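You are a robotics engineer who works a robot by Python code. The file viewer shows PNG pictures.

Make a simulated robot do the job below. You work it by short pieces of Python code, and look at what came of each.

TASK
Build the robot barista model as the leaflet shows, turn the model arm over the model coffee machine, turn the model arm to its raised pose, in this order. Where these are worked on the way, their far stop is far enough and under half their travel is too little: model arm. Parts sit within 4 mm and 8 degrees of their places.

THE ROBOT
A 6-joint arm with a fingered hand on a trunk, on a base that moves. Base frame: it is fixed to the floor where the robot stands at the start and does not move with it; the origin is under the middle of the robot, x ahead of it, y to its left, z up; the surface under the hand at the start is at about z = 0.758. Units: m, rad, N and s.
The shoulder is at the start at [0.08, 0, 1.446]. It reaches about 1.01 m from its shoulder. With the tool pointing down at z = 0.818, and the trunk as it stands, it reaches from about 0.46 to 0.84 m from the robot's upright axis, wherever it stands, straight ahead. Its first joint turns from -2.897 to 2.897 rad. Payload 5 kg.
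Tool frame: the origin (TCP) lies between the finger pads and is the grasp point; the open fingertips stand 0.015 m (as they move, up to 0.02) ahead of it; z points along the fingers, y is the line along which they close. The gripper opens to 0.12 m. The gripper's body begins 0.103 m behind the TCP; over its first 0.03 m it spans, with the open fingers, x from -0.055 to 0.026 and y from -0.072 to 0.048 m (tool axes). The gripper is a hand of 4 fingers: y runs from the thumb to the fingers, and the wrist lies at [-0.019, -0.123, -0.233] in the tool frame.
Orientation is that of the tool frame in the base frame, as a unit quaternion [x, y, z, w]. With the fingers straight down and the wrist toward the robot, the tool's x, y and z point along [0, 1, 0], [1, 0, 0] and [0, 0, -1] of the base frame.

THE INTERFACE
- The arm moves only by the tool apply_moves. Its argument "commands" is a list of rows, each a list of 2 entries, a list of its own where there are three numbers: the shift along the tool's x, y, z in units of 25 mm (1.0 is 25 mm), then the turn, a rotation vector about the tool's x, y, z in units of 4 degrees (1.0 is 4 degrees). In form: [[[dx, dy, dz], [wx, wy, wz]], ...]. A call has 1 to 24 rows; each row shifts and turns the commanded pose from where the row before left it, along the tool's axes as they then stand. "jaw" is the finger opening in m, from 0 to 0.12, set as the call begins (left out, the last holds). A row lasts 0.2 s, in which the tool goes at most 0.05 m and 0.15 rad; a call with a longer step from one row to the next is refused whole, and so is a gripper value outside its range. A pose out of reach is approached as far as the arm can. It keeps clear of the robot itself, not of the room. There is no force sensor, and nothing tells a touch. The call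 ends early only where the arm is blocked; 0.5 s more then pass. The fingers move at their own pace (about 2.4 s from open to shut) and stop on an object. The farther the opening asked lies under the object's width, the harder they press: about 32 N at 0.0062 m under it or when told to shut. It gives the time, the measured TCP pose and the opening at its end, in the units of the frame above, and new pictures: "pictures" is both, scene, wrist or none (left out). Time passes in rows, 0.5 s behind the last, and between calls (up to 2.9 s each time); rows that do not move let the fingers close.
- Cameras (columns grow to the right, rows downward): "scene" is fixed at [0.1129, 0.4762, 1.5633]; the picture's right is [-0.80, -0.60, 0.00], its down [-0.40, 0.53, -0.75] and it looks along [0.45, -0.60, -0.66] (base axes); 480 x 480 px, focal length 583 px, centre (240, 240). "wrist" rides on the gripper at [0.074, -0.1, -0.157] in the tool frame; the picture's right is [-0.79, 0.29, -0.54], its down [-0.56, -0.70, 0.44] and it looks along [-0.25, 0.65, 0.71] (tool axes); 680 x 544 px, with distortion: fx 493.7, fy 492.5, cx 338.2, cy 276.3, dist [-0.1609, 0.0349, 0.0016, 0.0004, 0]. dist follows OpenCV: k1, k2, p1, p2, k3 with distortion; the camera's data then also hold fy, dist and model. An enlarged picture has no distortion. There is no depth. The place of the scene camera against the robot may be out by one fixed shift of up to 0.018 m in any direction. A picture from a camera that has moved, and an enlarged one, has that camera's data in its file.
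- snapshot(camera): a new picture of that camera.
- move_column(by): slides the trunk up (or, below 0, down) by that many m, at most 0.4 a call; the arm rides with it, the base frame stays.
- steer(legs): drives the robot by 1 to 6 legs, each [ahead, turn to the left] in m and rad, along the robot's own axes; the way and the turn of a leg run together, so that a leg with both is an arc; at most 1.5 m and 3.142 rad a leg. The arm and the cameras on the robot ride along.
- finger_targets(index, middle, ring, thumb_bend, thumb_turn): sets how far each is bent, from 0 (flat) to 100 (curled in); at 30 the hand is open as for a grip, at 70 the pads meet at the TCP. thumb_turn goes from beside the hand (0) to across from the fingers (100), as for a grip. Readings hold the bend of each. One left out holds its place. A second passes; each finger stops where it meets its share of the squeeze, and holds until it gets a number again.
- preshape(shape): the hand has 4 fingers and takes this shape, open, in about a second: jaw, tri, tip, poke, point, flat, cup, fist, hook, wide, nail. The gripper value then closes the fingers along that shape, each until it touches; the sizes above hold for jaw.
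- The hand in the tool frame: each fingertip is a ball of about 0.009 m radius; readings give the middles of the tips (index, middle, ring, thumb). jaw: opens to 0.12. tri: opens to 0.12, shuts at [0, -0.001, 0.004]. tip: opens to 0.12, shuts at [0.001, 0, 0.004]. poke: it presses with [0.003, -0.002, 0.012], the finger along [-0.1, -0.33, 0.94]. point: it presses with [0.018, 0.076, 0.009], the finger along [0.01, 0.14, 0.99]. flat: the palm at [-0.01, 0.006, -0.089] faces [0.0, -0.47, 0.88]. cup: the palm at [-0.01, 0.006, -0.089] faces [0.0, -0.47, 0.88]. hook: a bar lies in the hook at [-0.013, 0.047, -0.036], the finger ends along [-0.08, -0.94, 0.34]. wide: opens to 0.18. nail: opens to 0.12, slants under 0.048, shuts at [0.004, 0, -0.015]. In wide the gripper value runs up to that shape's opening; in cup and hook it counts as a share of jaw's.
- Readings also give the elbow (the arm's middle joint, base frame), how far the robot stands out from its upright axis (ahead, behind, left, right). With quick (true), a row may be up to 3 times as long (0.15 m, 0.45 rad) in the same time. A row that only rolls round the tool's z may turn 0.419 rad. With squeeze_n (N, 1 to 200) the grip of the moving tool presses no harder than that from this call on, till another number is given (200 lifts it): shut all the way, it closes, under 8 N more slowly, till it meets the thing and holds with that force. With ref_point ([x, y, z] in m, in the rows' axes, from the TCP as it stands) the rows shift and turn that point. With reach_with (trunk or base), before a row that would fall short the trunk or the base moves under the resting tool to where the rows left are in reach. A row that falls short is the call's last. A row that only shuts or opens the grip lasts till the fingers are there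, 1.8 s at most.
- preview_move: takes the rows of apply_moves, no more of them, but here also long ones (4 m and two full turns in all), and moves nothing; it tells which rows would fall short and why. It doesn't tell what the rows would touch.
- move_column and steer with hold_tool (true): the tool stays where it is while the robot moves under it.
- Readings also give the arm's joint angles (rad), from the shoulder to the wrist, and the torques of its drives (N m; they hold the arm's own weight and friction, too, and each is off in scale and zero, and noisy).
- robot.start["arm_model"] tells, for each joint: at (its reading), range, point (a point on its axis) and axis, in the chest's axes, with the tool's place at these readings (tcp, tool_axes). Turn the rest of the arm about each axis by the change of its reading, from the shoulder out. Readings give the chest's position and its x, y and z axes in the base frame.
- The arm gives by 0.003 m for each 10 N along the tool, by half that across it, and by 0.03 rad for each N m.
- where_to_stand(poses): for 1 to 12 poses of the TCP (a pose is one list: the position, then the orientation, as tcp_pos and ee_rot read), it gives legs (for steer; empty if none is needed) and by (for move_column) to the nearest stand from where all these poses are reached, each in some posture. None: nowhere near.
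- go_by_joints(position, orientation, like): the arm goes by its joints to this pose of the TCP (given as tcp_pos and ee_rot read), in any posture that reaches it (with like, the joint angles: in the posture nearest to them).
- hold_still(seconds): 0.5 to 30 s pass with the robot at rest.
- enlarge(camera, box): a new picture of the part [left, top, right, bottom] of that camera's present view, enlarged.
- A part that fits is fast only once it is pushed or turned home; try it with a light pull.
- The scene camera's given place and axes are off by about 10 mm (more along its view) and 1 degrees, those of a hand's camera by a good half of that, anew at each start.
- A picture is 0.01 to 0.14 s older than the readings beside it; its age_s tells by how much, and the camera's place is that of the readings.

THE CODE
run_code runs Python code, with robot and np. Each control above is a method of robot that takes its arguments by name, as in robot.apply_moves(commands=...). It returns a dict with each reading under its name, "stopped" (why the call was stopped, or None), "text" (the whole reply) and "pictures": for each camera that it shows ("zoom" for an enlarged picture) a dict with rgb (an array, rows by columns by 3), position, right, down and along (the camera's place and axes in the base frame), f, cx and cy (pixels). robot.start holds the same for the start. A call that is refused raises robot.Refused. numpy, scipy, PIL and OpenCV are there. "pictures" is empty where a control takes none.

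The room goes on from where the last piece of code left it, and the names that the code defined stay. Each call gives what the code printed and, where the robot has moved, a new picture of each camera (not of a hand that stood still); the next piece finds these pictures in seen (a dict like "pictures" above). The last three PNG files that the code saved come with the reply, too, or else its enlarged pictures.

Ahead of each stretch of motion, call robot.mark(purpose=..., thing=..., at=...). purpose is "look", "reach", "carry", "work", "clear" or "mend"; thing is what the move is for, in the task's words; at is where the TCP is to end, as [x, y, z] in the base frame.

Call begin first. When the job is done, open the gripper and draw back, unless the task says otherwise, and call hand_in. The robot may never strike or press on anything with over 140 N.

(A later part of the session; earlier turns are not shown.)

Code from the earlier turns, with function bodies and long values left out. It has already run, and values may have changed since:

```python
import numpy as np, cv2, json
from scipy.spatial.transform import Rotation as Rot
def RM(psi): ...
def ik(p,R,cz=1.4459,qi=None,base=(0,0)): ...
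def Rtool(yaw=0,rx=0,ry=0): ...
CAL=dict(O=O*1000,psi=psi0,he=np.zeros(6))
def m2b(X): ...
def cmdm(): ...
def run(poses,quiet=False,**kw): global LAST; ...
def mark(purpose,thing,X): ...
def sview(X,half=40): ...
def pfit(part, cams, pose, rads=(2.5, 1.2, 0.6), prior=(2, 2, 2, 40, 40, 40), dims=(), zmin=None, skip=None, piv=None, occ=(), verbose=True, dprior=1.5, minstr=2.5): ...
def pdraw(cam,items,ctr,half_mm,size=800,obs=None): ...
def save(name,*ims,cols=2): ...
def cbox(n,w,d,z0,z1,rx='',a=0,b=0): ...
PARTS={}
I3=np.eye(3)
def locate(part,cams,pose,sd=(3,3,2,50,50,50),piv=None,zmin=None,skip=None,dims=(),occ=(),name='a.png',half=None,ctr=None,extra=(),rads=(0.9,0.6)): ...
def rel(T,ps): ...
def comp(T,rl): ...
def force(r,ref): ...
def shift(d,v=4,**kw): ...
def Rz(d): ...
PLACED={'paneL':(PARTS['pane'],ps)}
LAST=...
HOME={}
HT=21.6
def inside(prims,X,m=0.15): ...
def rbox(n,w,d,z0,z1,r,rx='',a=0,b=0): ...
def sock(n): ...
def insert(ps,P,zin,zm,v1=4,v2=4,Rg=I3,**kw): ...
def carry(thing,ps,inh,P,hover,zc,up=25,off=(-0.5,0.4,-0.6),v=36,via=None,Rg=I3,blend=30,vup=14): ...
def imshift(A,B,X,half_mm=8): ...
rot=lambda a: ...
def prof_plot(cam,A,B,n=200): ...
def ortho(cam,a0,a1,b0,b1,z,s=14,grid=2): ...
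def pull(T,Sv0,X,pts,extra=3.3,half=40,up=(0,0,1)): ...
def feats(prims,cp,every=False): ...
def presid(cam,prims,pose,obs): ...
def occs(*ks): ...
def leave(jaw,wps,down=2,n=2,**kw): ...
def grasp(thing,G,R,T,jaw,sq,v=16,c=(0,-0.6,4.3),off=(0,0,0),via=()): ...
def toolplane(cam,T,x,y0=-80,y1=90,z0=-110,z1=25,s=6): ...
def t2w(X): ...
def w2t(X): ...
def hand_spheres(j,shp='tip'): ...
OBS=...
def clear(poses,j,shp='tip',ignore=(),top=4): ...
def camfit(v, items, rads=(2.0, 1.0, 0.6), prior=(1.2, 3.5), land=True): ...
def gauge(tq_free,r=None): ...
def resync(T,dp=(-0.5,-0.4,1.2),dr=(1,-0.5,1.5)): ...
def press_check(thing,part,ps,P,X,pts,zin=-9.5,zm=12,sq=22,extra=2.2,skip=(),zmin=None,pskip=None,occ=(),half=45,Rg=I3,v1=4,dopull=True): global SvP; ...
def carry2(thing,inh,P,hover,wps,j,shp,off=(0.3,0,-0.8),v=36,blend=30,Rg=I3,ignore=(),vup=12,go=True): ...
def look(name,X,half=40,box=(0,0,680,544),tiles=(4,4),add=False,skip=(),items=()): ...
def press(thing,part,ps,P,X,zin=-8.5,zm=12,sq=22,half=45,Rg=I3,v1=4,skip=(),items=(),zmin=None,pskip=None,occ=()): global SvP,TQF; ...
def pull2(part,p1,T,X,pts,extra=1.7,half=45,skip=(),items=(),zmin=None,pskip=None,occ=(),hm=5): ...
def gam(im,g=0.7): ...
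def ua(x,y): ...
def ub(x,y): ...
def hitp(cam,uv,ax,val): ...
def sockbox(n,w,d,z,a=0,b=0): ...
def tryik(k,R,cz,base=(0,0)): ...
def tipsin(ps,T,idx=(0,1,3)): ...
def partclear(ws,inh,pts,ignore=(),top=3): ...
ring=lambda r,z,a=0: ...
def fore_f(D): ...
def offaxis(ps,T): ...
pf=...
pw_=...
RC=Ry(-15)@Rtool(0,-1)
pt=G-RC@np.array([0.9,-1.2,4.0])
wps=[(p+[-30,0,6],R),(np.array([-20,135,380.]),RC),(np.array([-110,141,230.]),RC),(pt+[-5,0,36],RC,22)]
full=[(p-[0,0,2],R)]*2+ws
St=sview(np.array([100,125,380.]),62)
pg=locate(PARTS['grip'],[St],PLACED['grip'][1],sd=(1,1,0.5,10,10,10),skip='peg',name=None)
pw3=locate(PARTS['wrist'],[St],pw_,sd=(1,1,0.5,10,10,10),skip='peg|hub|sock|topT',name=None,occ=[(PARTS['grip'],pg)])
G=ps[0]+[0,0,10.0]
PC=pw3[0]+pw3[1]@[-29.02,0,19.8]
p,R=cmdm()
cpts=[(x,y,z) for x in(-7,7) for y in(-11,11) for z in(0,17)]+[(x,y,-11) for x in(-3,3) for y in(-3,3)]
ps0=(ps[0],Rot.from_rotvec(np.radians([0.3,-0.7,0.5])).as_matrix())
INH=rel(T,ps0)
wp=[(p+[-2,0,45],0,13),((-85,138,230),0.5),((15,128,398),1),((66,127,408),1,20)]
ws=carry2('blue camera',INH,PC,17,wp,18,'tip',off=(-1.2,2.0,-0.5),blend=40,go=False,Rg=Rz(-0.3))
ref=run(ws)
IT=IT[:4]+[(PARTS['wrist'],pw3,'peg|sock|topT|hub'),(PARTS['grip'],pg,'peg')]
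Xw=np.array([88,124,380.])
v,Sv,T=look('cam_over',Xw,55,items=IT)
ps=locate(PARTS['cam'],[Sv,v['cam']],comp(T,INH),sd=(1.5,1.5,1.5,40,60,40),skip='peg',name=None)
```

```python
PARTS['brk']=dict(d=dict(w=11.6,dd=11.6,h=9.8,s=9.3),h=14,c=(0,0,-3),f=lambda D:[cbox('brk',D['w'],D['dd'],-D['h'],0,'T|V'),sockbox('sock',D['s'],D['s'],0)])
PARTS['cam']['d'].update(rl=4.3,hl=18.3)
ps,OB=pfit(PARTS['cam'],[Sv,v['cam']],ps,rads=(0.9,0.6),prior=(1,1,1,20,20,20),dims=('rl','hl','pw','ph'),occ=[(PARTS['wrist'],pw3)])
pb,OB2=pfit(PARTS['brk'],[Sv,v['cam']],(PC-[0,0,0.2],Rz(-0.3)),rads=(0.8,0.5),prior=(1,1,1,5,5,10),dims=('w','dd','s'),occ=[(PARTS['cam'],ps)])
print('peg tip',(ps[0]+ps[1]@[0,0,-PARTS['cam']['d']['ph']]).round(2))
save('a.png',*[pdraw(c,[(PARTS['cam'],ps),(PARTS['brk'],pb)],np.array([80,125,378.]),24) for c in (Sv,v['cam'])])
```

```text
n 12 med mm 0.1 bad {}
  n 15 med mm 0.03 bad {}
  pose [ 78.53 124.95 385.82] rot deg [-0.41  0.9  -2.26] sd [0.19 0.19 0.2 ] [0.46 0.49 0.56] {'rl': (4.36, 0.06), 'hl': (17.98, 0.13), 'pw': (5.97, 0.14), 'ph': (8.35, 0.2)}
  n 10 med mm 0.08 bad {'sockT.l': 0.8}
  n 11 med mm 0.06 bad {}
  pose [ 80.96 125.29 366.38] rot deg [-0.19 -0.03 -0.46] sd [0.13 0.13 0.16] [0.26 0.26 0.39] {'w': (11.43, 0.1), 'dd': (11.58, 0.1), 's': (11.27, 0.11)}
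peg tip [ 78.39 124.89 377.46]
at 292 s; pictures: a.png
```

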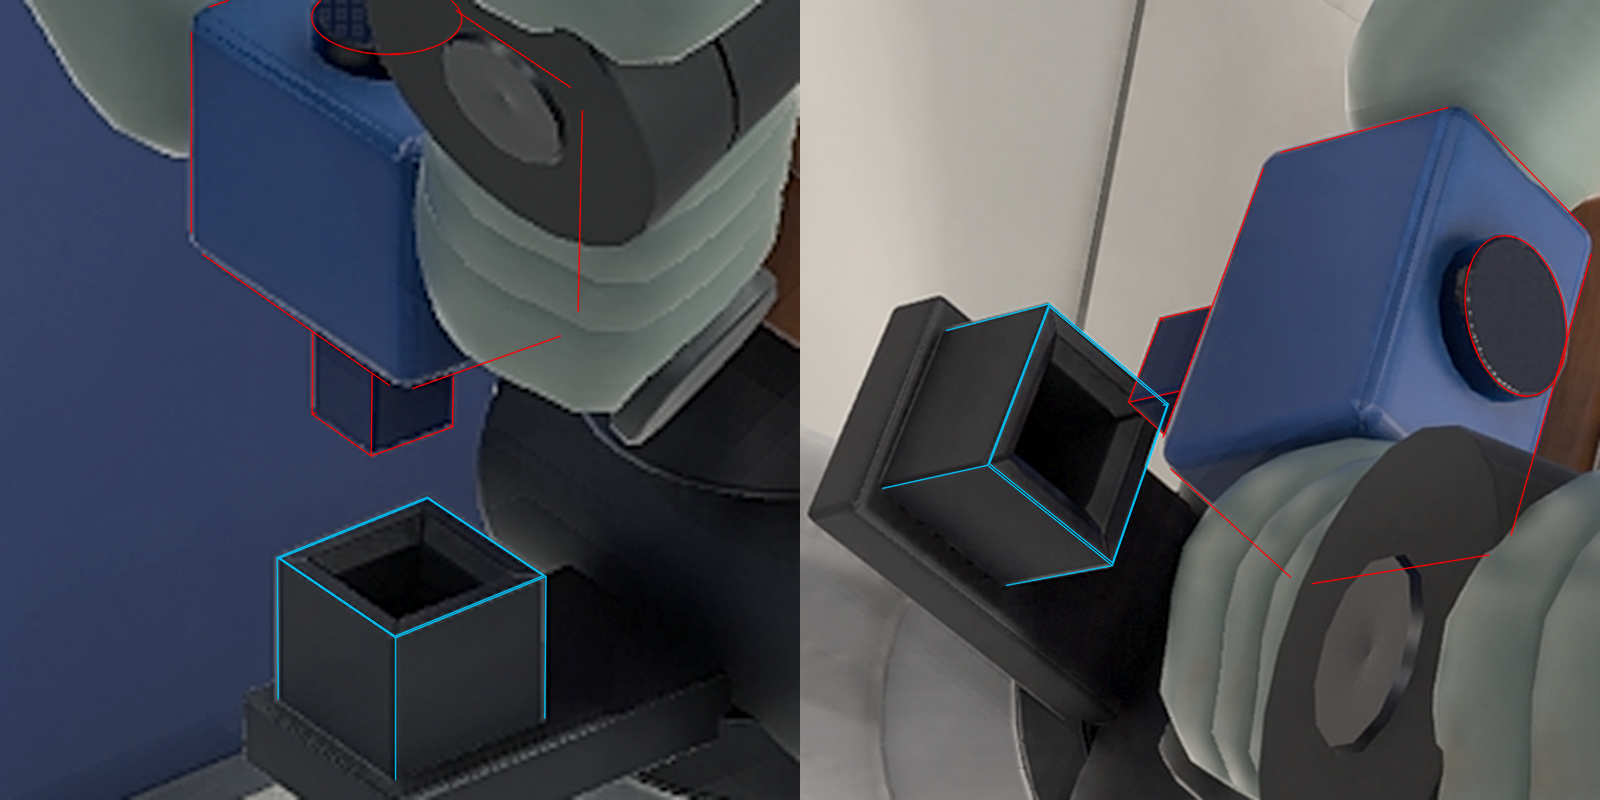

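```python
PC=np.array([80.95,125.25,366.9])
p1,T,v,Sv=press('blue camera',PARTS['cam'],ps,PC,Xw,zin=-7.5,zm=11.5,sq=20,half=55,items=IT,pskip='peg|lens',Rg=Rz(-0.45),v1=3)
p1b=locate(PARTS['cam'],[Sv,v['cam']],p1,sd=(0.5,0.5,0.5,20,20,20),skip='peg',name=None)
save('a.png',*[pdraw(c,[(PARTS['cam'],p1b),(PARTS['brk'],pb)],np.array([80,125,372.]),28) for c in (Sv,v['cam'])])
```

```text
t=294.5 stop=None tcp=[ 81.5 126.6 381.8] err=[ 1.1 -2.6  7.9] rerr=[8. 3. 1.] open=15.0 chest=1.5495 q=[0.134, 0.148, 0.0, 2.142, -0.265, -1.611, -0.091]
   tips [[2.8, 15.6, 4.9], [-10.4, -2.7, -69.2], [-33.7, -4.9, -78.0], [-1.5, -19.2, 2.9]] tq [-0.06, 9.98, -0.49, 4.74, -0.2, -0.05, 0.03]
  press N -9.7 [0.  1.2 9.7]
  camfit dp [-1.49 -0.77 -1.23] dr [ 0.5 -1.1  0.7] tool [ 80.72 127.17 380.81] vs cmd [ 0.31 -2.03  6.89] [(8, np.float64(0.12)), (16, np.float64(0.09)), (6, np.float64(0.1)), (14, np.float64(0.07)), (11, np.float64(0.12)), (3, np.float64(0.17))] 38 0.17
  tool vis [ 80.72 127.17 380.81] vs cmd [ 0.31 -2.03  6.89] [ 7.7 -0.2  2.5] vs read [-0.7  0.6 -1. ]
  search [  0.3  -0.   -0.6 -11.3   2.7  16.9] score 0.36
  n 6 med mm 0.11 bad {}
  pose [ 81.29 125.16 366.28] rot deg [-0.58 -0.19  0.44] sd [0.21 0.25 0.21] [0.86 0.96 0.91] {}
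  search [-0.  -0.   0.   2.1 -1.3 14.3] score 0.34
  n 8 med mm 0.12 bad {}
  n 10 med mm 0.03 bad {}
  pose [ 81.17 125.1  366.28] rot deg [-0.5   0.16  1.9 ] sd [0.21 0.26 0.22] [0.4  0.43 0.62] {}
at 294 s; pictures: scene, wrist, a.png
```

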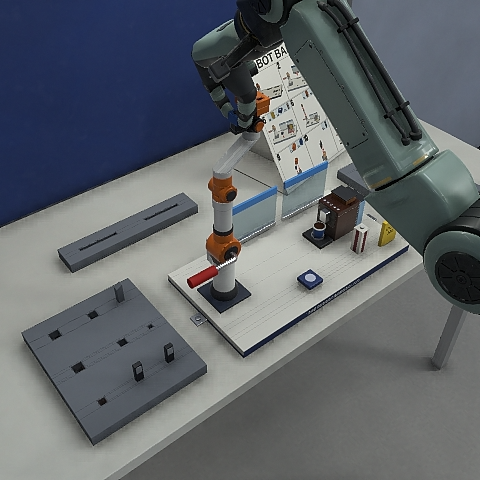

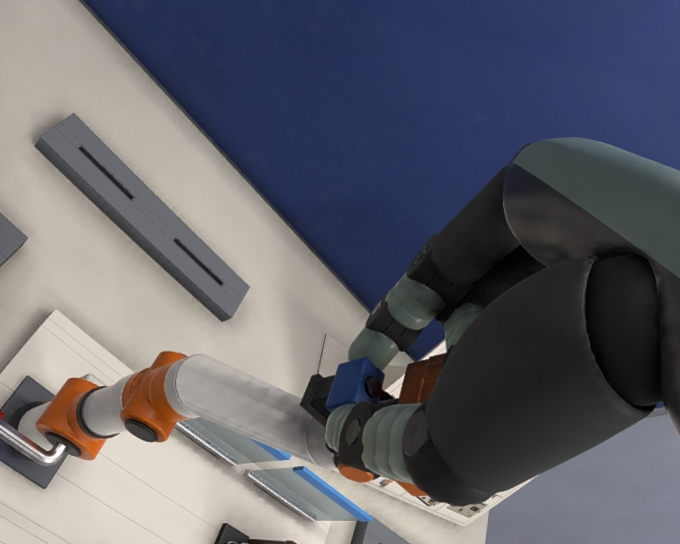

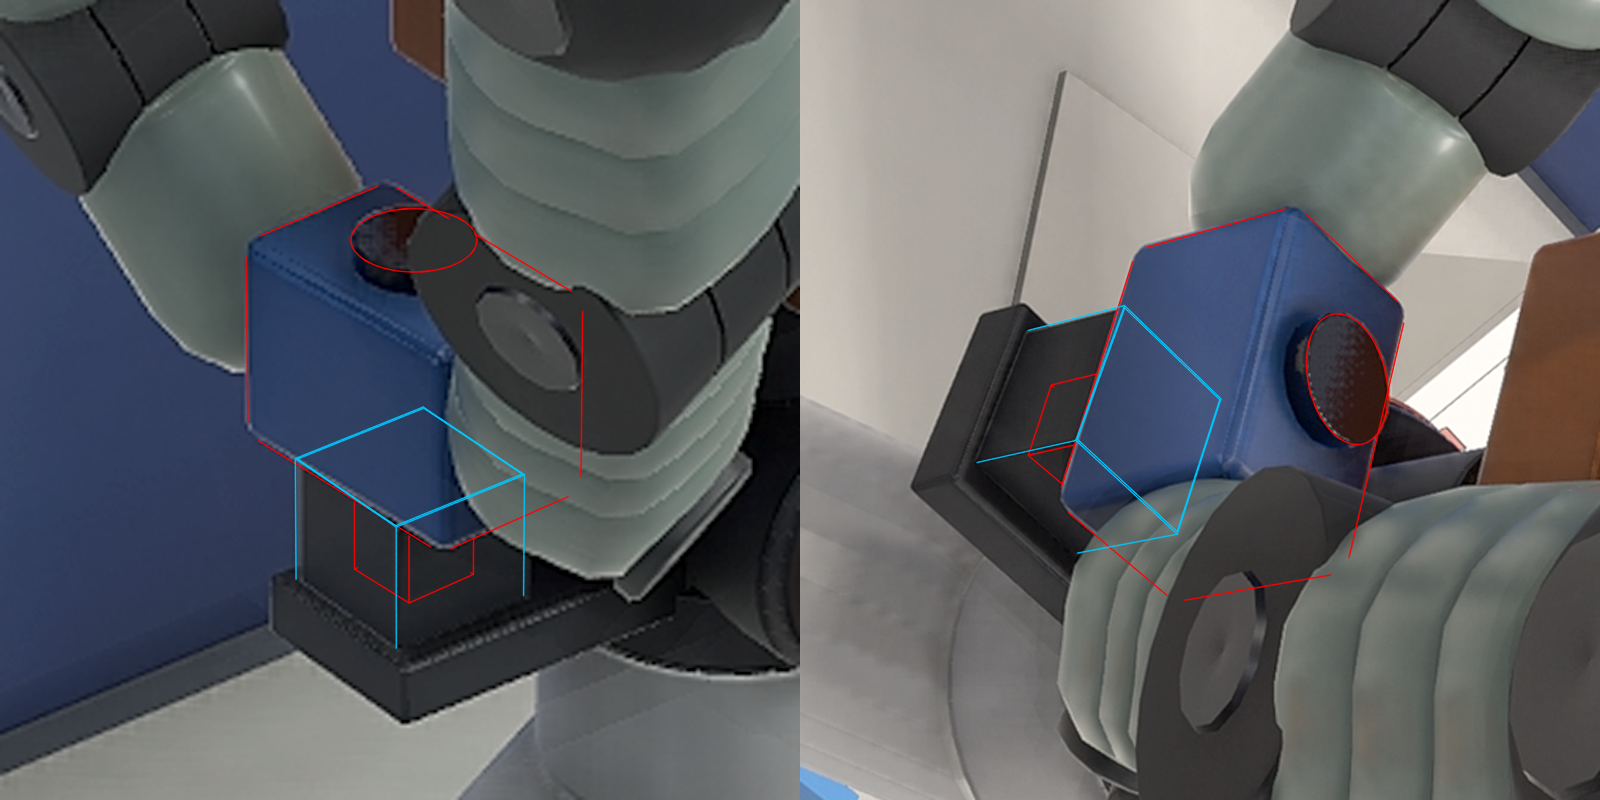

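```python
r=shift([0,0,-1.8],v=3); print('press N',gauge(TQF),force(r,ref).round(1))
v,SvP,T=look('pressed2',Xw,55,items=IT)
pts=[p1[0]+[-7,9,14],p1[0]+[-7,-9,2],p1[0]+[-7,9,2],p1[0]+[-7,-7,-11],pf[0]+[47,-10,48]]
p2,T,v,Sv=pull2(PARTS['cam'],p1,T,Xw,pts,extra=1.1,half=55,items=IT,pskip='peg|lens',hm=5)
```

```text
t=295.0 stop=None tcp=[ 83.3 126.7 382.1] err=[ 2.9 -2.4 10. ] rerr=[15.  1. -4.] open=15.6 chest=1.5505 q=[0.133, 0.145, 0.0, 2.142, -0.269, -1.606, -0.086]
   tips [[5.6, 15.0, 5.5], [-10.4, -2.7, -69.2], [-33.7, -4.9, -78.0], [1.5, -19.0, 3.7]] tq [-1.8, 7.34, 0.14, 2.07, 0.95, -0.56, 0.1]
press N -16.2 [ 3.3 -0.1 16.3]
  camfit dp [ 0.01  0.45 -0.68] dr [0.  0.4 0.3] tool [ 82.55 127.14 380.87] vs cmd [ 2.15 -2.05  8.75] [(8, np.float64(0.18)), (16, np.float64(0.1)), (6, np.float64(0.12)), (12, np.float64(0.1)), (11, np.float64(0.36)), (4, np.float64(0.23))] 38 0.26
  tool vis [ 82.55 127.14 380.87] vs cmd [ 2.15 -2.05  8.75] [12.5  0.6 -2. ] vs read [-0.7  0.4 -1.2]
t=295.9 stop=None tcp=[ 82.  127.8 384.3] err=[ 1.6 -1.4  2. ] rerr=[ 3. -0. -3.] open=14.9 chest=1.5505 q=[0.134, 0.152, 0.0, 2.147, -0.269, -1.625, -0.093]
   tips [[5.6, 15.0, 5.5], [-10.4, -2.7, -69.2], [-33.7, -4.9, -78.0], [2.5, -18.6, 2.7]] tq [-1.48, 16.23, -0.62, 9.41, 0.23, 1.6, 0.03]
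  pull N 1.3 [ 3.2  0.8 -1.8]
  camfit dp [ 1.13 -0.5  -1.7 ] dr [1.3 0.4 1.3] tool [ 82.4  127.34 382.33] vs cmd [ 2.   -1.86  0.08] [(8, np.float64(0.17)), (16, np.float64(0.12)), (6, np.float64(0.09)), (11, np.float64(0.21)), (13, np.float64(0.18)), (3, np.float64(0.27))] 38 0.29
  tool vis [ 82.4  127.34 382.33] vs cmd [ 2.   -1.86  0.08] [ 4.7 -0.4 -1.8] vs read [ 0.4 -0.4 -1.9]
  image shift [([-0.45, 0.09], 0.93), ([-0.31, -0.03], 0.972), ([-0.47, -0.88], 0.91), ([-0.43, 0.06], 0.995), ([-0.09, -0.06], 0.933)]
  search [ -0.6   0.6  -0.1  -7.1 -13.6  11.6] score 0.32
  n 5 med mm 0.04 bad {}
  pose [ 80.63 125.82 366.17] rot deg [-0.94 -1.1   1.21] sd [0.21 0.25 0.21] [0.82 0.97 0.91] {}
at 296 s; pictures: scene, wrist, b.png
```

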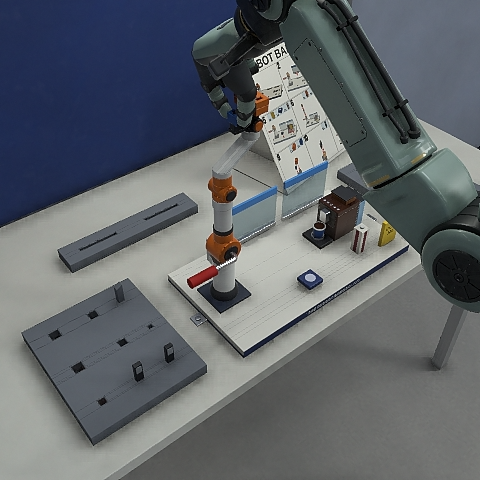

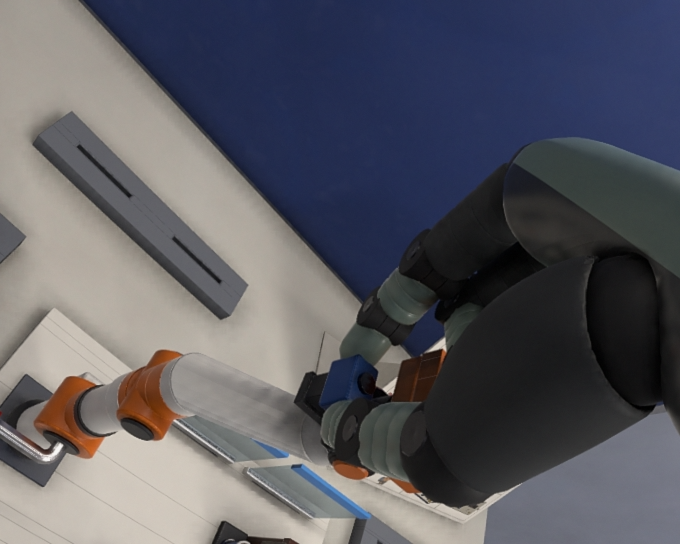

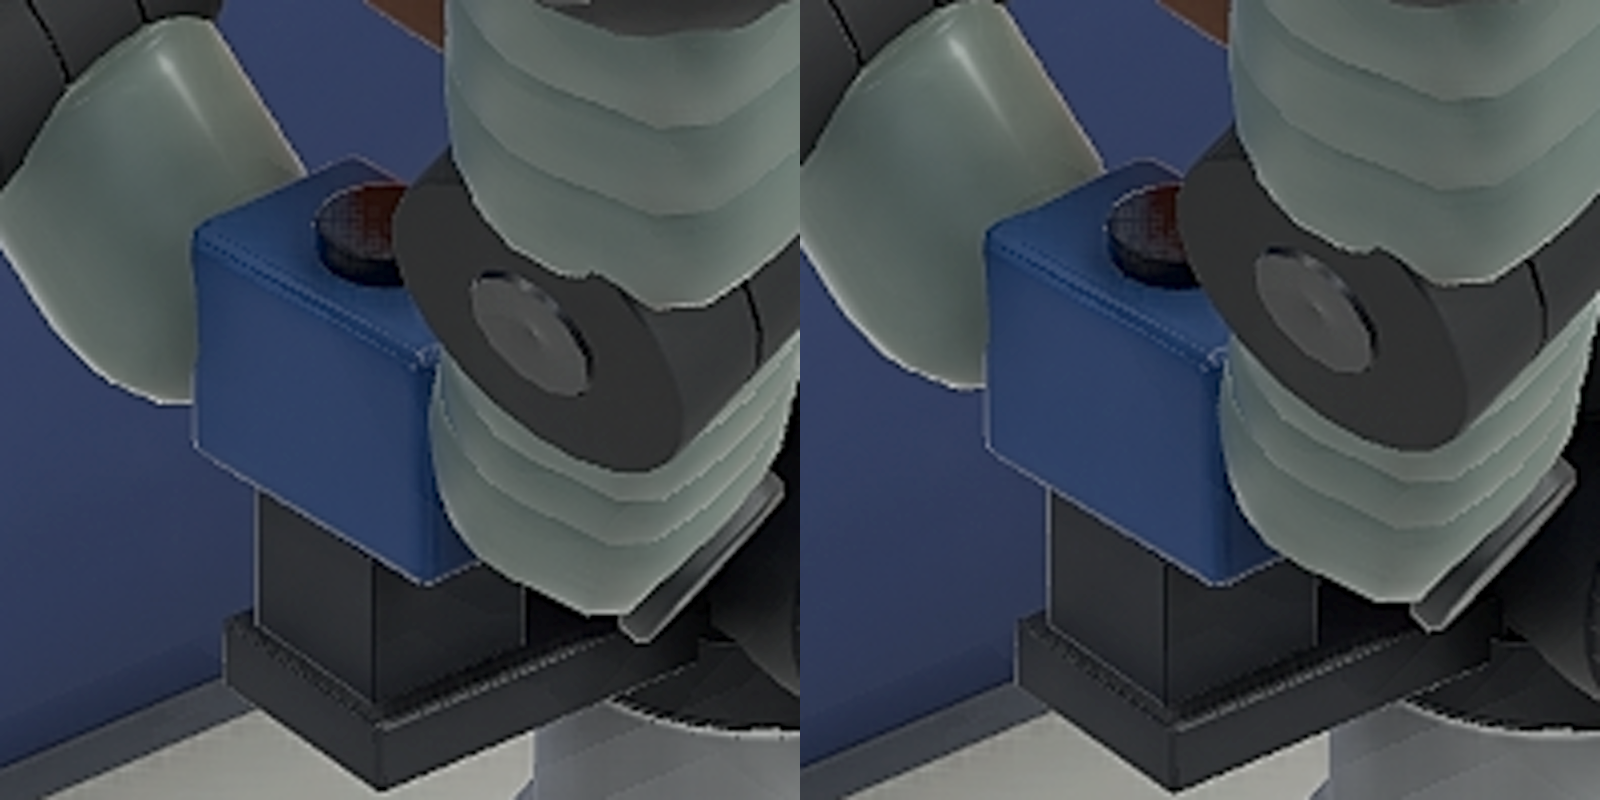

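```python
SvQ=Sv
r=shift([0.0,0,1.0],v=5); print('pull N',gauge(TQF+0.2),force(r,ref).round(1))
v,Sv,T=look('pulled',Xw,55,items=IT); print(imshift(SvQ,Sv,pts,5)); print(imshift(SvP,Sv,pts,5))
c_=p1[0]+[0,0,4]; save('b.png',pdraw(SvQ,[],c_,24),pdraw(Sv,[],c_,24))
```

```text
t=296.6 stop=None tcp=[ 80.7 125.5 386.5] err=[ 0.3 -3.7  3.2] rerr=[6. 4. 2.] open=14.9 chest=1.5506 q=[0.134, 0.155, 0.0, 2.152, -0.265, -1.632, -0.098]
   tips [[2.6, 15.0, 5.3], [-10.4, -2.7, -69.2], [-33.7, -4.9, -78.0], [1.8, -20.1, 2.9]] tq [0.64, 15.3, -0.8, 8.6, -0.47, 1.23, -0.04]
pull N -0.7 [0.3 1.1 0.1]
  camfit dp [ 0.56 -0.28 -1.01] dr [ 0.5 -0.7 -1.2] tool [ 81.18 126.81 385.76] vs cmd [ 0.78 -2.39  2.51] [(8, np.float64(0.13)), (16, np.float64(0.1)), (6, np.float64(0.08)), (12, np.float64(0.1)), (12, np.float64(0.17)), (3, np.float64(0.02))] 39 0.21
  tool vis [ 81.18 126.81 385.76] vs cmd [ 0.78 -2.39  2.51] [ 3.8 -0.7  2.5] vs read [ 0.5  1.3 -0.7]
[([1.49, -3.97], 0.928), ([-0.16, -3.25], 0.628), ([5.51, 1.84], 0.433), ([0.62, -0.01], 0.988), ([0.41, 0.2], 0.991)]
[([1.06, 0.06], 0.45), ([-0.46, -3.15], 0.77), ([3.63, -0.86], 0.308), ([0.18, 0.05], 0.995), ([-0.07, 0.18], 0.976)]
at 297 s; pictures: scene, wrist, b.png
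```

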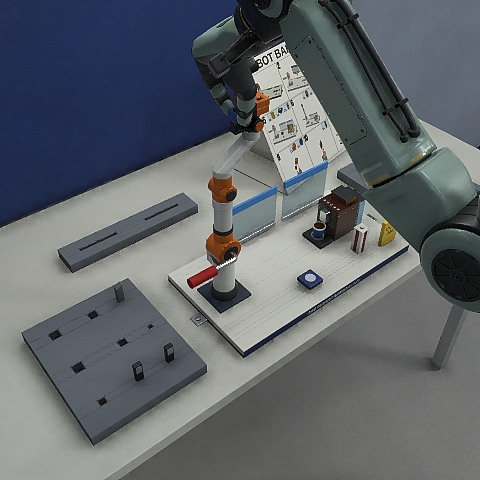

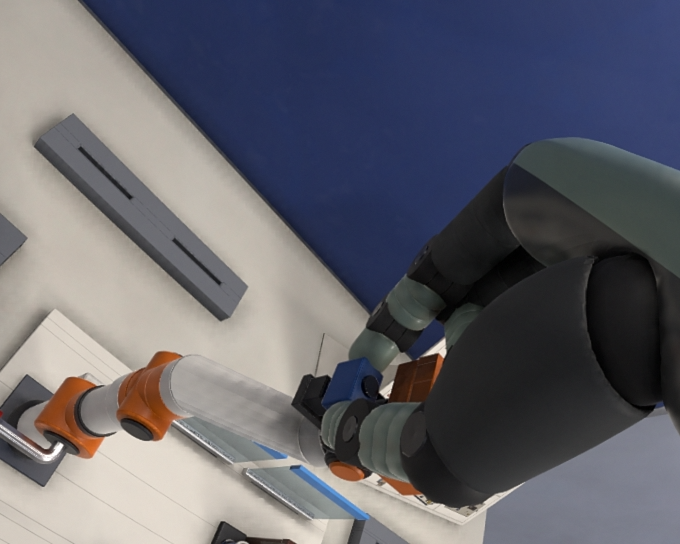

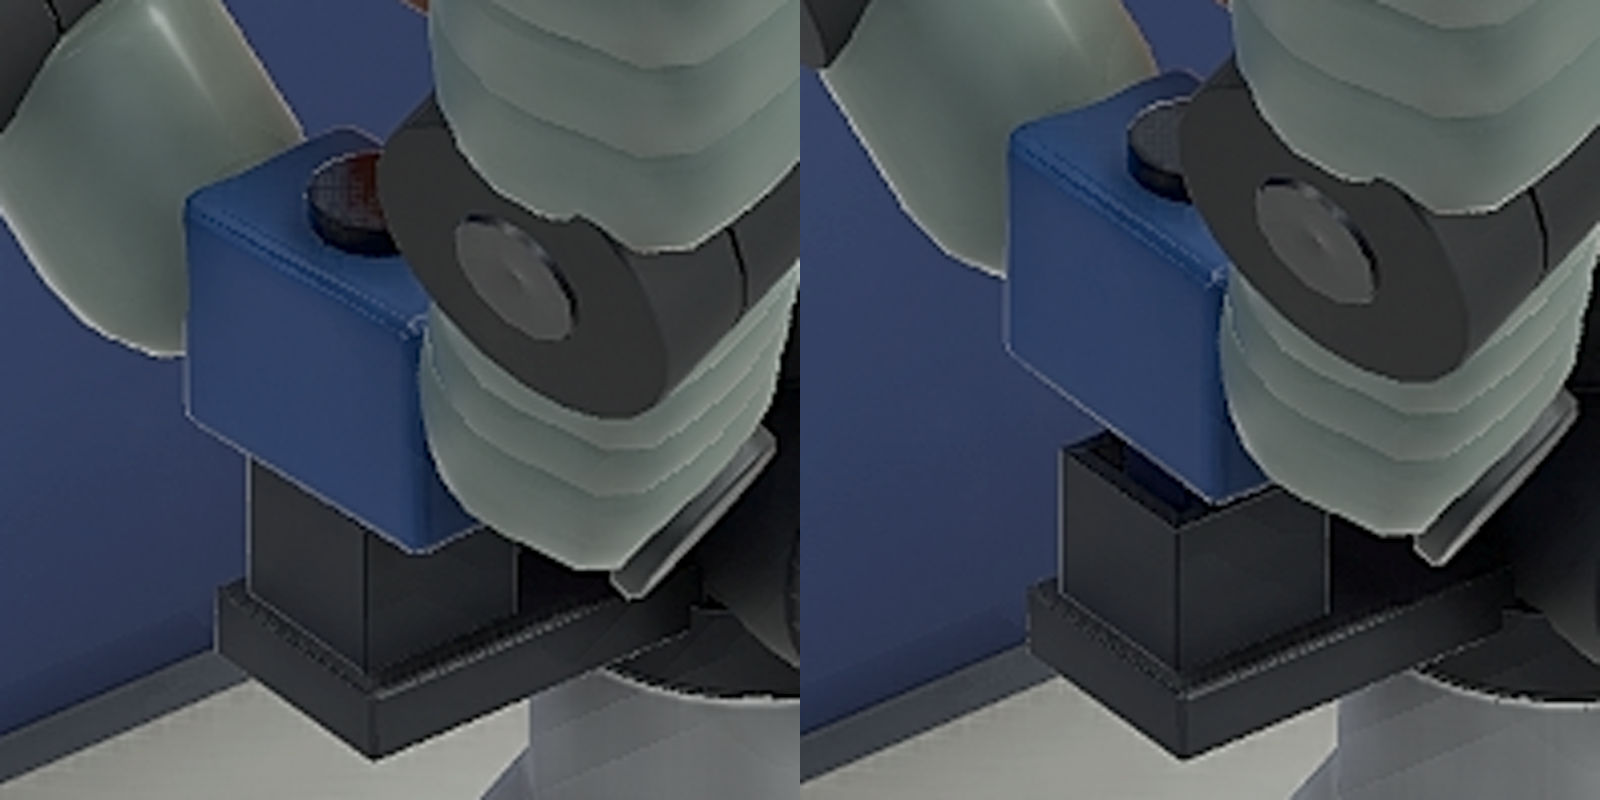

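```python
p,R=cmdm(); mark('mend','blue camera',p+[0,0,15])
ref=shift([0,0,15],v=10)
v,Sv,T=look('cam_over2',Xw,55,items=IT)
ps=locate(PARTS['cam'],[Sv,v['cam']],(p1[0]+[0,0,19],Rz(0)),sd=(1.5,1.5,1.5,30,40,40),name=None,occ=[(PARTS['wrist'],pw3)]); print(tipsin(ps,T,(0,3)))
pb,OB2=pfit(PARTS['brk'],[Sv,v['cam']],pb,rads=(0.8,0.5),prior=(1,1,1,5,5,10),occ=[(PARTS['cam'],ps)])
print('peg tip',(ps[0]+ps[1]@[0,0,-PARTS['cam']['d']['ph']]).round(2))
save('a.png',*[pdraw(c,[(PARTS['cam'],ps),(PARTS['brk'],pb)],np.array([80,125,380.]),28) for c in (Sv,v['cam'])])
```

```text
t=297.4 stop=None tcp=[ 80.6 126.3 401.4] err=[ 0.2 -2.9  3.1] rerr=[3. 4. 2.] open=14.9 chest=1.5505 q=[0.136, 0.178, 0.0, 2.175, -0.264, -1.676, -0.11]
   tips [[1.7, 16.3, 5.3], [-10.4, -2.7, -69.2], [-32.8, -5.0, -79.1], [1.8, -20.1, 2.9]] tq [-0.27, 15.94, 0.05, 7.87, -0.61, 1.46, 0.0]
  camfit dp [ 0.13 -0.79 -1.52] dr [ 1.9 -0.8 -0.5] tool [ 81.67 126.56 400.02] vs cmd [ 1.27 -2.64  1.77] [(8, np.float64(0.13)), (16, np.float64(0.07)), (6, np.float64(0.09)), (11, np.float64(0.09)), (15, np.float64(0.15)), (8, np.float64(0.07))] 38 0.23
  tool vis [ 81.67 126.56 400.02] vs cmd [ 1.27 -2.64  1.77] [2.8 0.4 3.3] vs read [ 1.1  0.3 -1.3]
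  search [ -0.4  -0.9  -0.5   5.2   4.6 -37.1] score 0.38
  n 12 med mm 0.06 bad {}
  n 14 med mm 0.02 bad {}
  pose [ 81.01 124.44 384.57] rot deg [ 0.19  0.31 -2.34] sd [0.19 0.21 0.21] [0.27 0.26 0.57] {}
[[-0.9, 18.6, 10.3], [0.8, -17.8, 11.7]]
  n 11 med mm 0.07 bad {}
  n 11 med mm 0.07 bad {}
  pose [ 80.78 125.17 366.49] rot deg [-0.25 -0.31 -0.53] sd [0.13 0.13 0.16] [0.25 0.25 0.36] {}
peg tip [ 80.97 124.47 376.22]
at 297 s; pictures: scene, wrist, a.png
```

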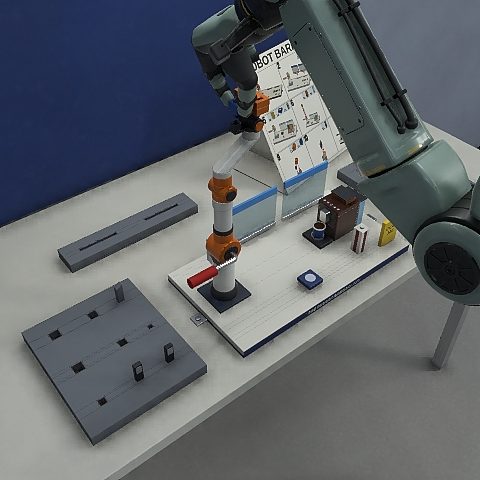

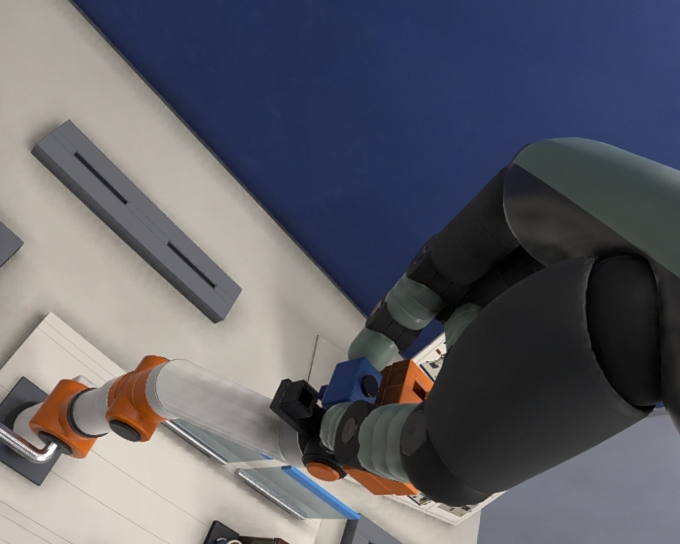

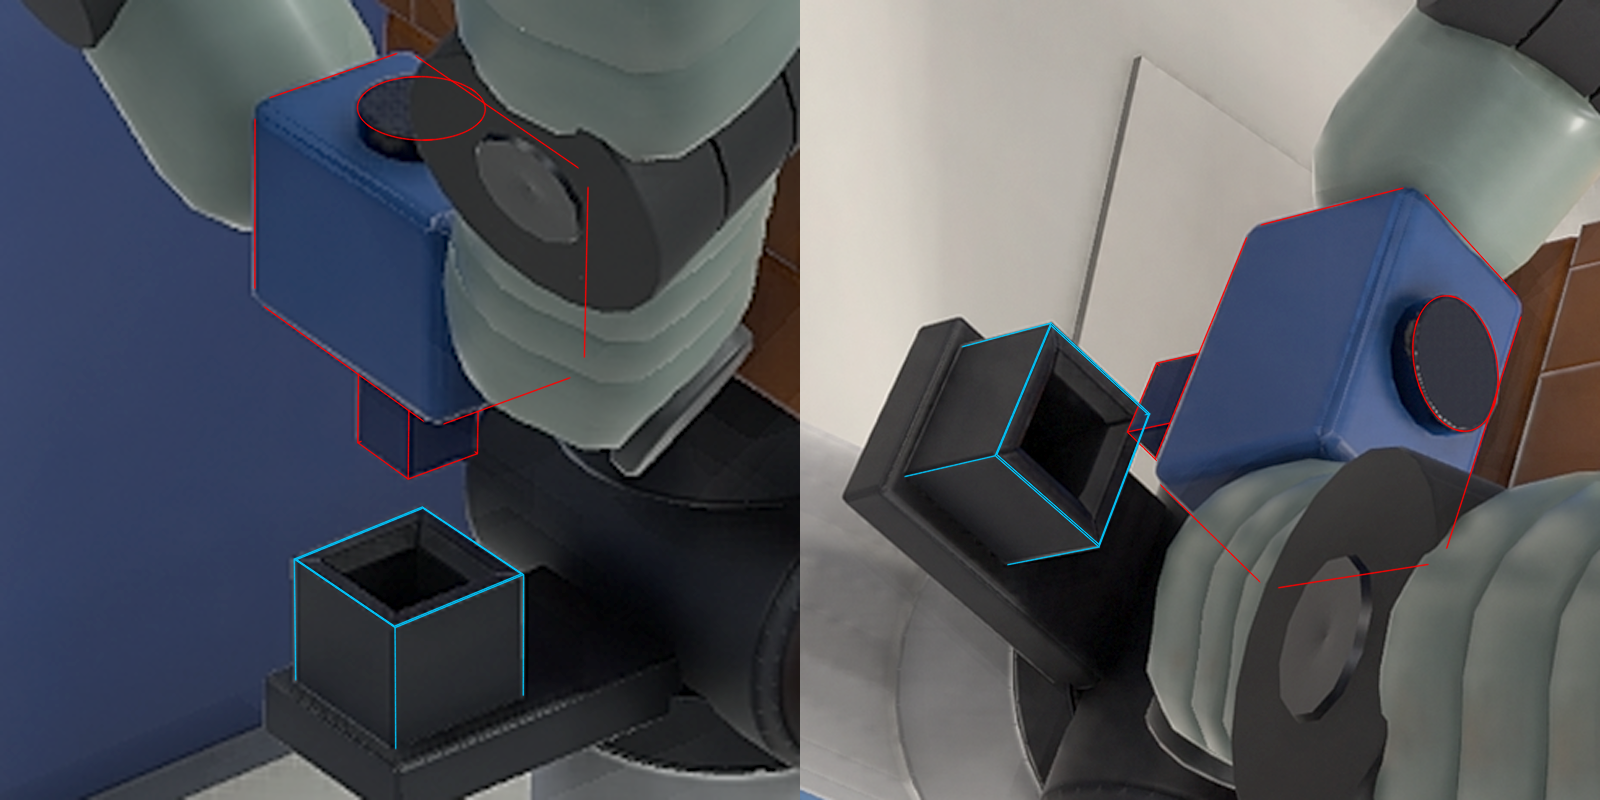

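```python
dzc=cmdm()[0][2]-ps[0][2]; PC=np.array([80.7,125.2,366.5])
p1,T,v,Sv=press('blue camera',PARTS['cam'],ps,PC,Xw,zin=-7.8,zm=11.5,sq=20,half=55,items=IT,pskip='peg|lens',Rg=Rz(-1.5),v1=4)
print(dzc,cmdm()[0])
```

```text
t=299.3 stop=None tcp=[ 79.7 127.1 381.9] err=[-0.3 -2.9  9.5] rerr=[15.  8. -6.] open=15.3 chest=1.5497 q=[0.134, 0.147, 0.0, 2.14, -0.26, -1.606, -0.098]
   tips [[1.9, 14.9, 5.2], [-10.4, -2.7, -69.2], [-32.7, -4.6, -77.7], [0.3, -18.7, 3.0]] tq [-1.15, 9.18, -0.03, 3.61, 0.36, -0.26, 0.15]
  press N -10.4 [ 2.3  1.5 10.8]
  camfit dp [-1.42 -1.46 -1.37] dr [ 0.6 -2.4 -0.5] tool [ 80.47 127.51 380.12] vs cmd [ 0.52 -2.48  7.76] [(9, np.float64(0.14)), (16, np.float64(0.07)), (6, np.float64(0.06)), (13, np.float64(0.08)), (12, np.float64(0.19)), (3, np.float64(0.13))] 38 0.21
  tool vis [ 80.47 127.51 380.12] vs cmd [ 0.52 -2.48  7.76] [12.3  5.1 -4.3] vs read [ 0.8  0.5 -1.8]
  search [  0.2   0.    0.1  -5.2 -11.7  18.6] score 0.34
  n 5 med mm 0.04 bad {}
  pose [ 80.96 125.17 366.53] rot deg [-0.87 -0.64 -0.29] sd [0.21 0.25 0.2 ] [0.91 0.96 0.84] {}
13.67277565221525 [ 79.9471 129.9898 372.353 ]
at 299 s; pictures: scene, wrist, a.png
```

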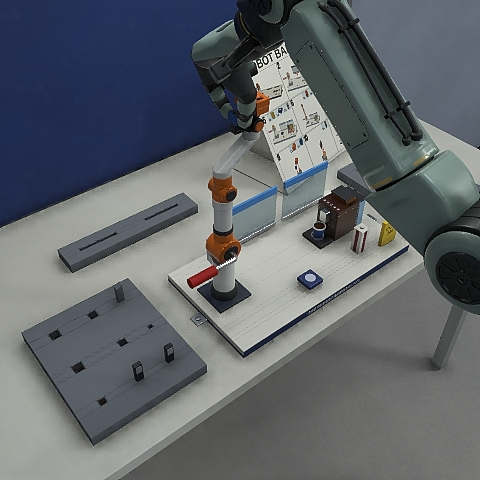

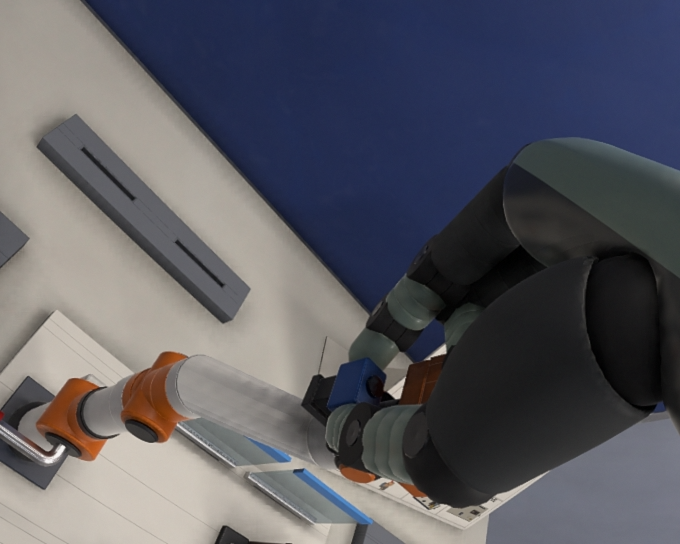

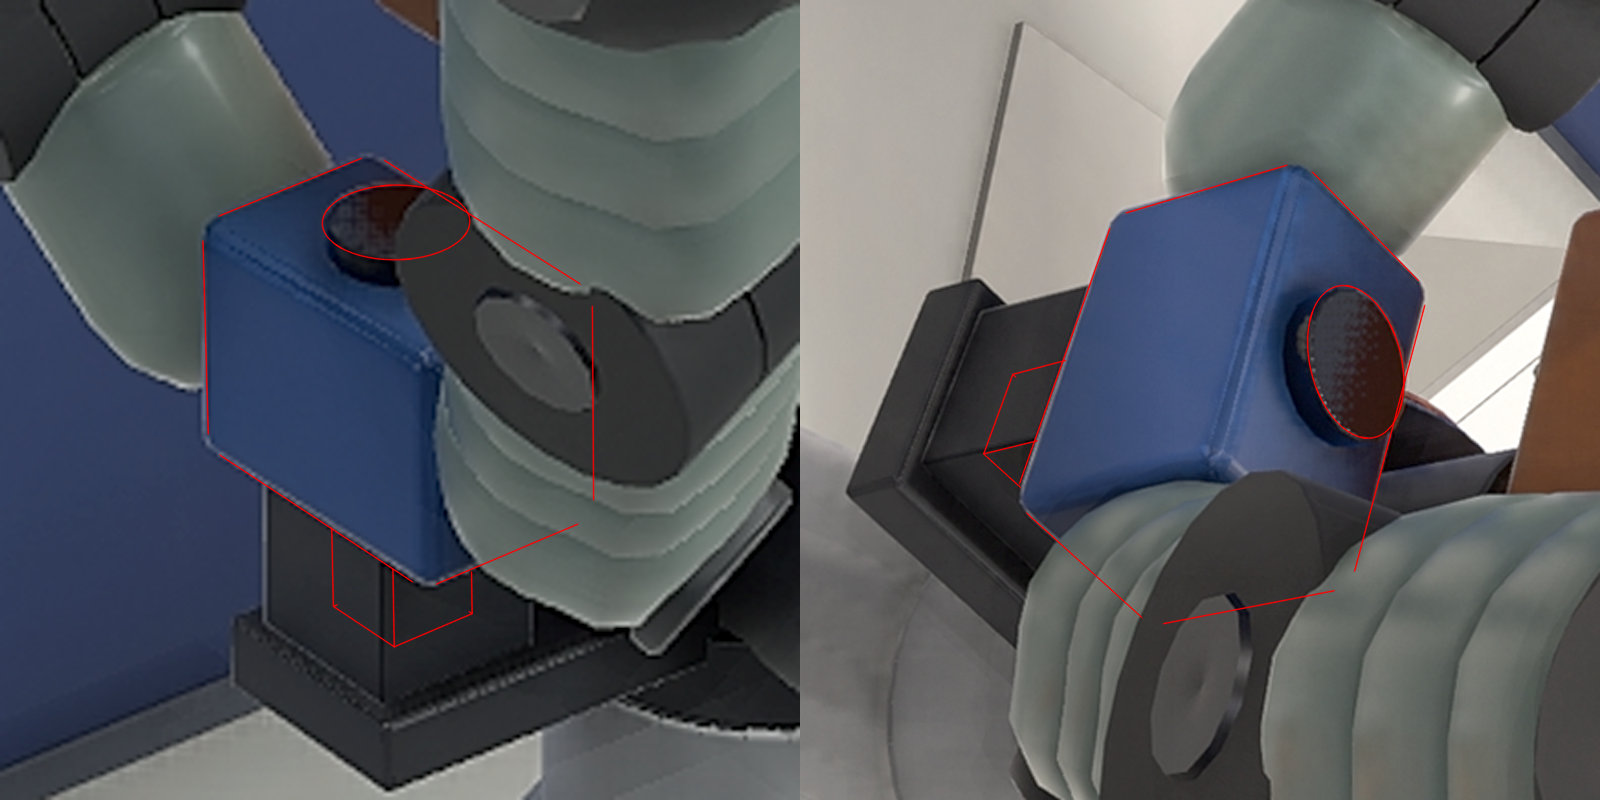

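```python
r=shift([0,0,366.45+dzc+1.7-cmdm()[0][2]],v=5); print('pull N',gauge(TQF+0.2),force(r,ref).round(1))
v,Sv,T=look('pulled',Xw,55,items=IT); print(imshift(SvP,Sv,pts,5))
p2=locate(PARTS['cam'],[Sv,v['cam']],p1,sd=(0.5,0.5,2,20,20,20),skip='peg',name=None)
c_=p1[0]+[0,0,4]; save('b.png',pdraw(SvP,[],c_,24),pdraw(Sv,[],c_,24))
```

```text
t=300.1 stop=None tcp=[ 80.3 126.6 382.5] err=[ 0.4 -3.4  0.6] rerr=[ 6.  3. -2.] open=14.2 chest=1.5502 q=[0.133, 0.15, 0.0, 2.147, -0.264, -1.62, -0.106]
   tips [[1.9, 14.9, 5.2], [-10.4, -2.7, -69.2], [-32.7, -4.6, -77.7], [0.4, -19.9, 2.9]] tq [0.6, 16.62, -0.36, 10.37, -0.82, 2.02, -0.1]
pull N 5.7 [-0.2  0.7 -5.3]
  camfit dp [-0.86 -1.16 -0.89] dr [ 0.9 -1.1  0.6] tool [ 80.24 127.37 381.64] vs cmd [ 0.29 -2.62 -0.18] [(8, np.float64(0.07)), (16, np.float64(0.12)), (6, np.float64(0.11)), (13, np.float64(0.07)), (10, np.float64(0.14)), (3, np.float64(0.09))] 38 0.28
  tool vis [ 80.24 127.37 381.64] vs cmd [ 0.29 -2.62 -0.18] [ 5.3 -0.5 -1. ] vs read [-0.1  0.8 -0.8]
[([-0.06, 0.04], 0.933), ([-0.12, -0.09], 0.96), ([-0.17, -1.0], 0.869), ([-0.28, 0.04], 0.996), ([-0.05, -0.03], 0.959)]
  search [-0.3 -0.2  0.1  5.6 -1.8  3.7] score 0.34
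  n 8 med mm 0.03 bad {}
  n 10 med mm 0.04 bad {}
  pose [ 80.57 124.96 366.67] rot deg [-0.58 -0.16  0.64] sd [0.22 0.28 0.24] [0.4  0.41 0.61] {}
at 300 s; pictures: scene, wrist, b.png
```

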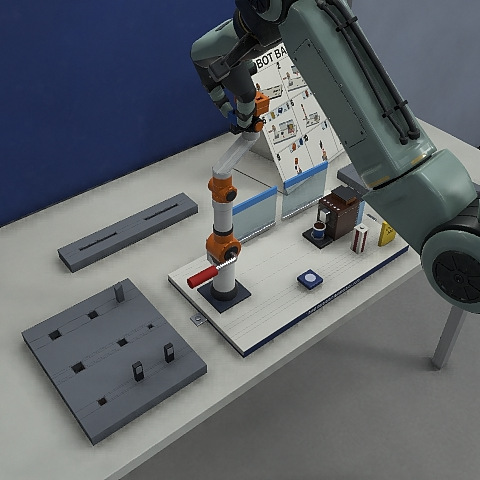

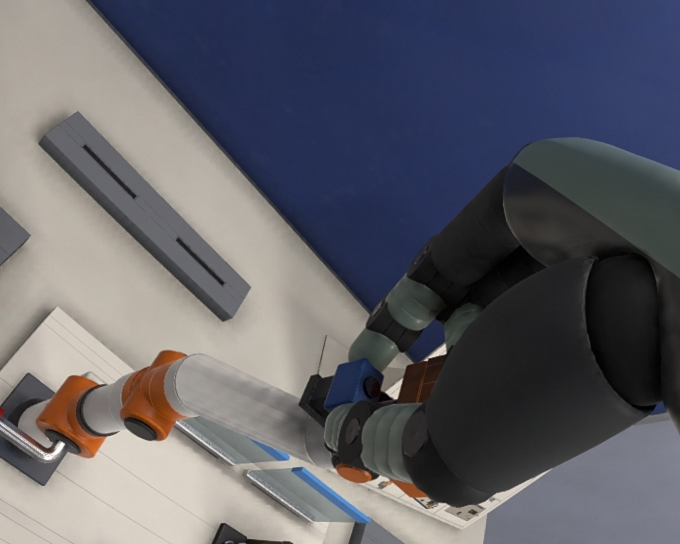

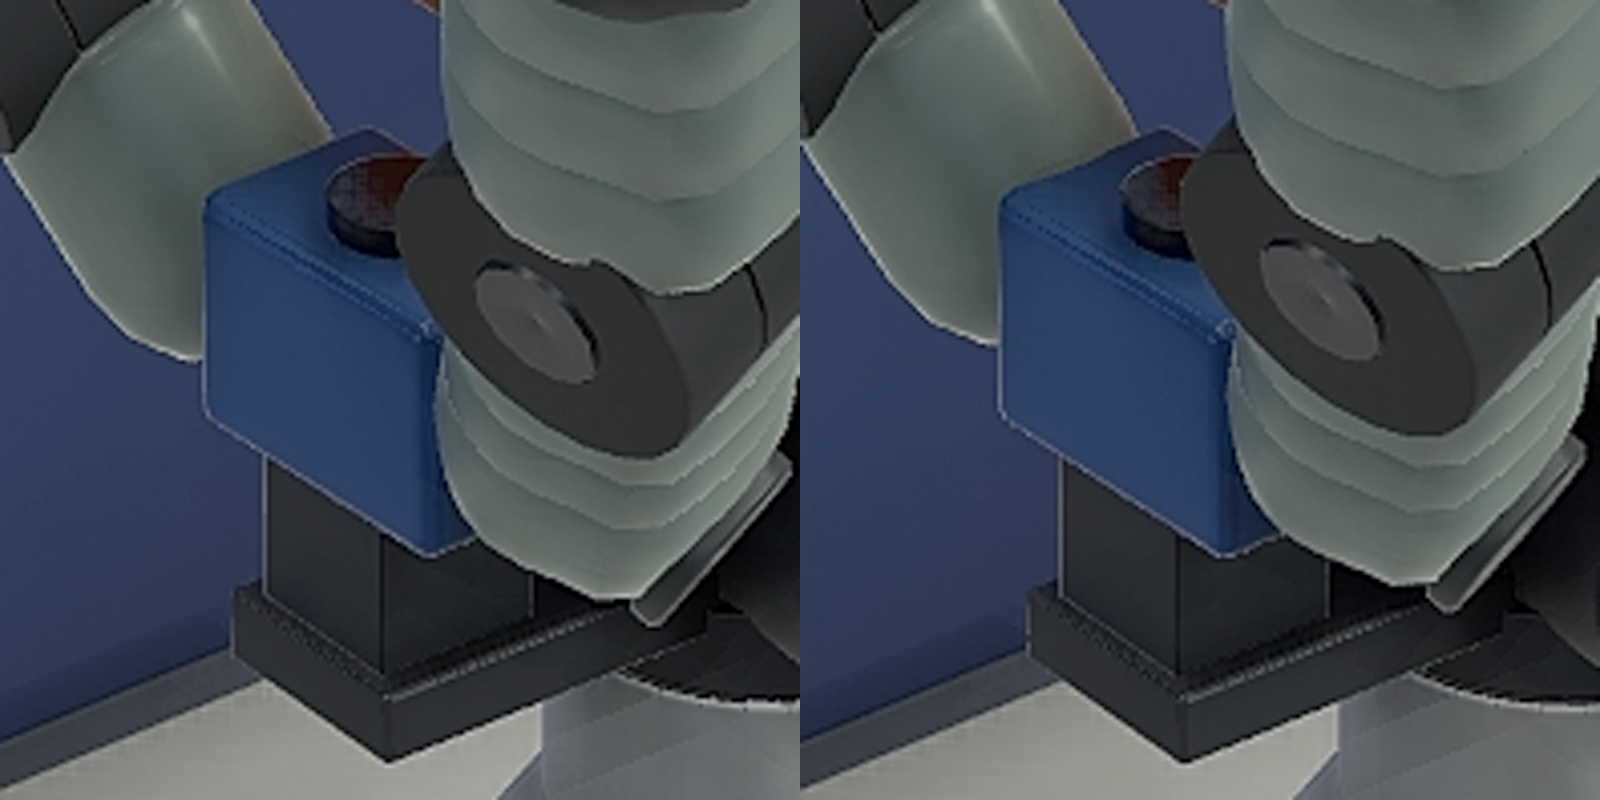

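```python
PLACED['cam']=(PARTS['cam'],(np.array([80.75,125.1,366.55]),Rz(0.2)))
OBS['camP']=np.array([73.8,87.7,114,136.1,366,385])
for j in robot.start['arm_model']['joints'] if isinstance(robot.start['arm_model'],dict) and 'joints' in robot.start['arm_model'] else [robot.start['arm_model']]: print(j)
q0=np.array(LAST['joint angles'])
for yaw in (0,90,-90):
  for nm,X in [('fin1',(-164.9,60.3,56)),('fin2',(-106.7,60.4,56)),('near',(110,107.7,438)),('far',(110,141.9,438)),('near+20',(110,107.7,460)),('far+20',(110,141.9,460))]:
    R=Rtool(yaw,-1); o=ik(m2b(np.array(X,float)),RM(CAL['psi'])@R,1.55,q0); print(yaw,nm,np.round(o[0],2),round(float(o[1]),4))
```

```text
{'at': [0.93794, 0.49498, 0.0, 1.99229, 0.56304, -2.00085, -0.57037], 'range': [[-2.86234, 2.86234], [-1.15192, 2.16421], [0.0, 0.0], [0.03491, 2.56563], [-2.86234, 2.86234], [-2.00713, 2.00713], [-3.00197, 3.00197]], 'point': [[0.0799, 0.0002, 0.1051], [0.0799, 0.0002, 0.0001], [0.1142, -0.0466, -0.1074], [0.2144, -0.1833, -0.3398], [0.2717, -0.2614, -0.277], [0.3549, -0.3748, -0.0936], [0.397, -0.3748, -0.1495]], 'axis': [[0.0001, -0.0001, -1.0], [-0.8064, -0.5914, 0.0], [0.0, 0.0, 0.0], [-0.8064, -0.5914, 0.0], [0.3599, -0.4907, 0.7935], [-0.4314, -0.8417, -0.3248], [0.6019, -0.0003, -0.7986]], 'slides': [False, False, False, False, False, False, False], 'tcp': [0.4779, -0.3554, -0.3266], 'tool_axes': [[0.0002, 1.0, -0.0002], [1.0, -0.0002, 0.0001], [0.0001, -0.0002, -1.0]]}
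0 fin1 [-1.19 -0.27  0.    1.4  -1.35 -0.46  1.36] 0.0
0 fin2 [-1.06 -0.35  0.    1.5  -1.26 -0.41  1.2 ] 0.0
0 near [-0.44 -0.12  0.    2.43 -0.76 -1.45  0.39] 0.0
0 far [-0.45 -0.06  0.    2.32 -0.76 -1.41  0.4 ] 0.0
0 near+20 [-0.44 -0.08  0.    2.45 -0.75 -1.52  0.4 ] 0.0
0 far+20 [-0.45 -0.02  0.    2.35 -0.76 -1.48  0.4 ] 0.0
90 fin1 [-0.82 -0.01  0.    1.05 -0.11 -0.76 -1.12] 0.0
90 fin2 [-0.7  -0.05  0.    1.11 -0.12 -0.85 -1.2 ] 0.0
90 near [-0.27  0.2   0.    1.88  0.05 -1.88 -0.81] 0.0
90 far [-0.28  0.27  0.    1.75  0.01 -1.83 -0.86] 0.0
90 near+20 [-0.27  0.23  0.    1.9   0.08 -1.91 -0.76] 0.0
90 far+20 [-0.28  0.29  0.    1.77  0.04 -1.86 -0.81] 0.0
-90 fin1 [-1.28  0.38  0.    0.36 -1.31 -1.02  2.96] 0.0162
-90 fin2 [-1.21  0.24  0.    0.62 -1.34 -1.12  2.85] 0.0
-90 near [-0.77  0.1   0.    2.05 -1.73 -1.89  1.62] 0.0
-90 far [-0.76  0.17  0.    1.94 -1.7  -1.85  1.67] 0.0
-90 near+20 [-0.77  0.13  0.    2.07 -1.77 -1.93  1.56] 0.0
-90 far+20 [-0.76  0.2   0.    1.96 -1.73 -1.89  1.61] 0.0
at 300 s; pictures: none, as the robot has not moved
```

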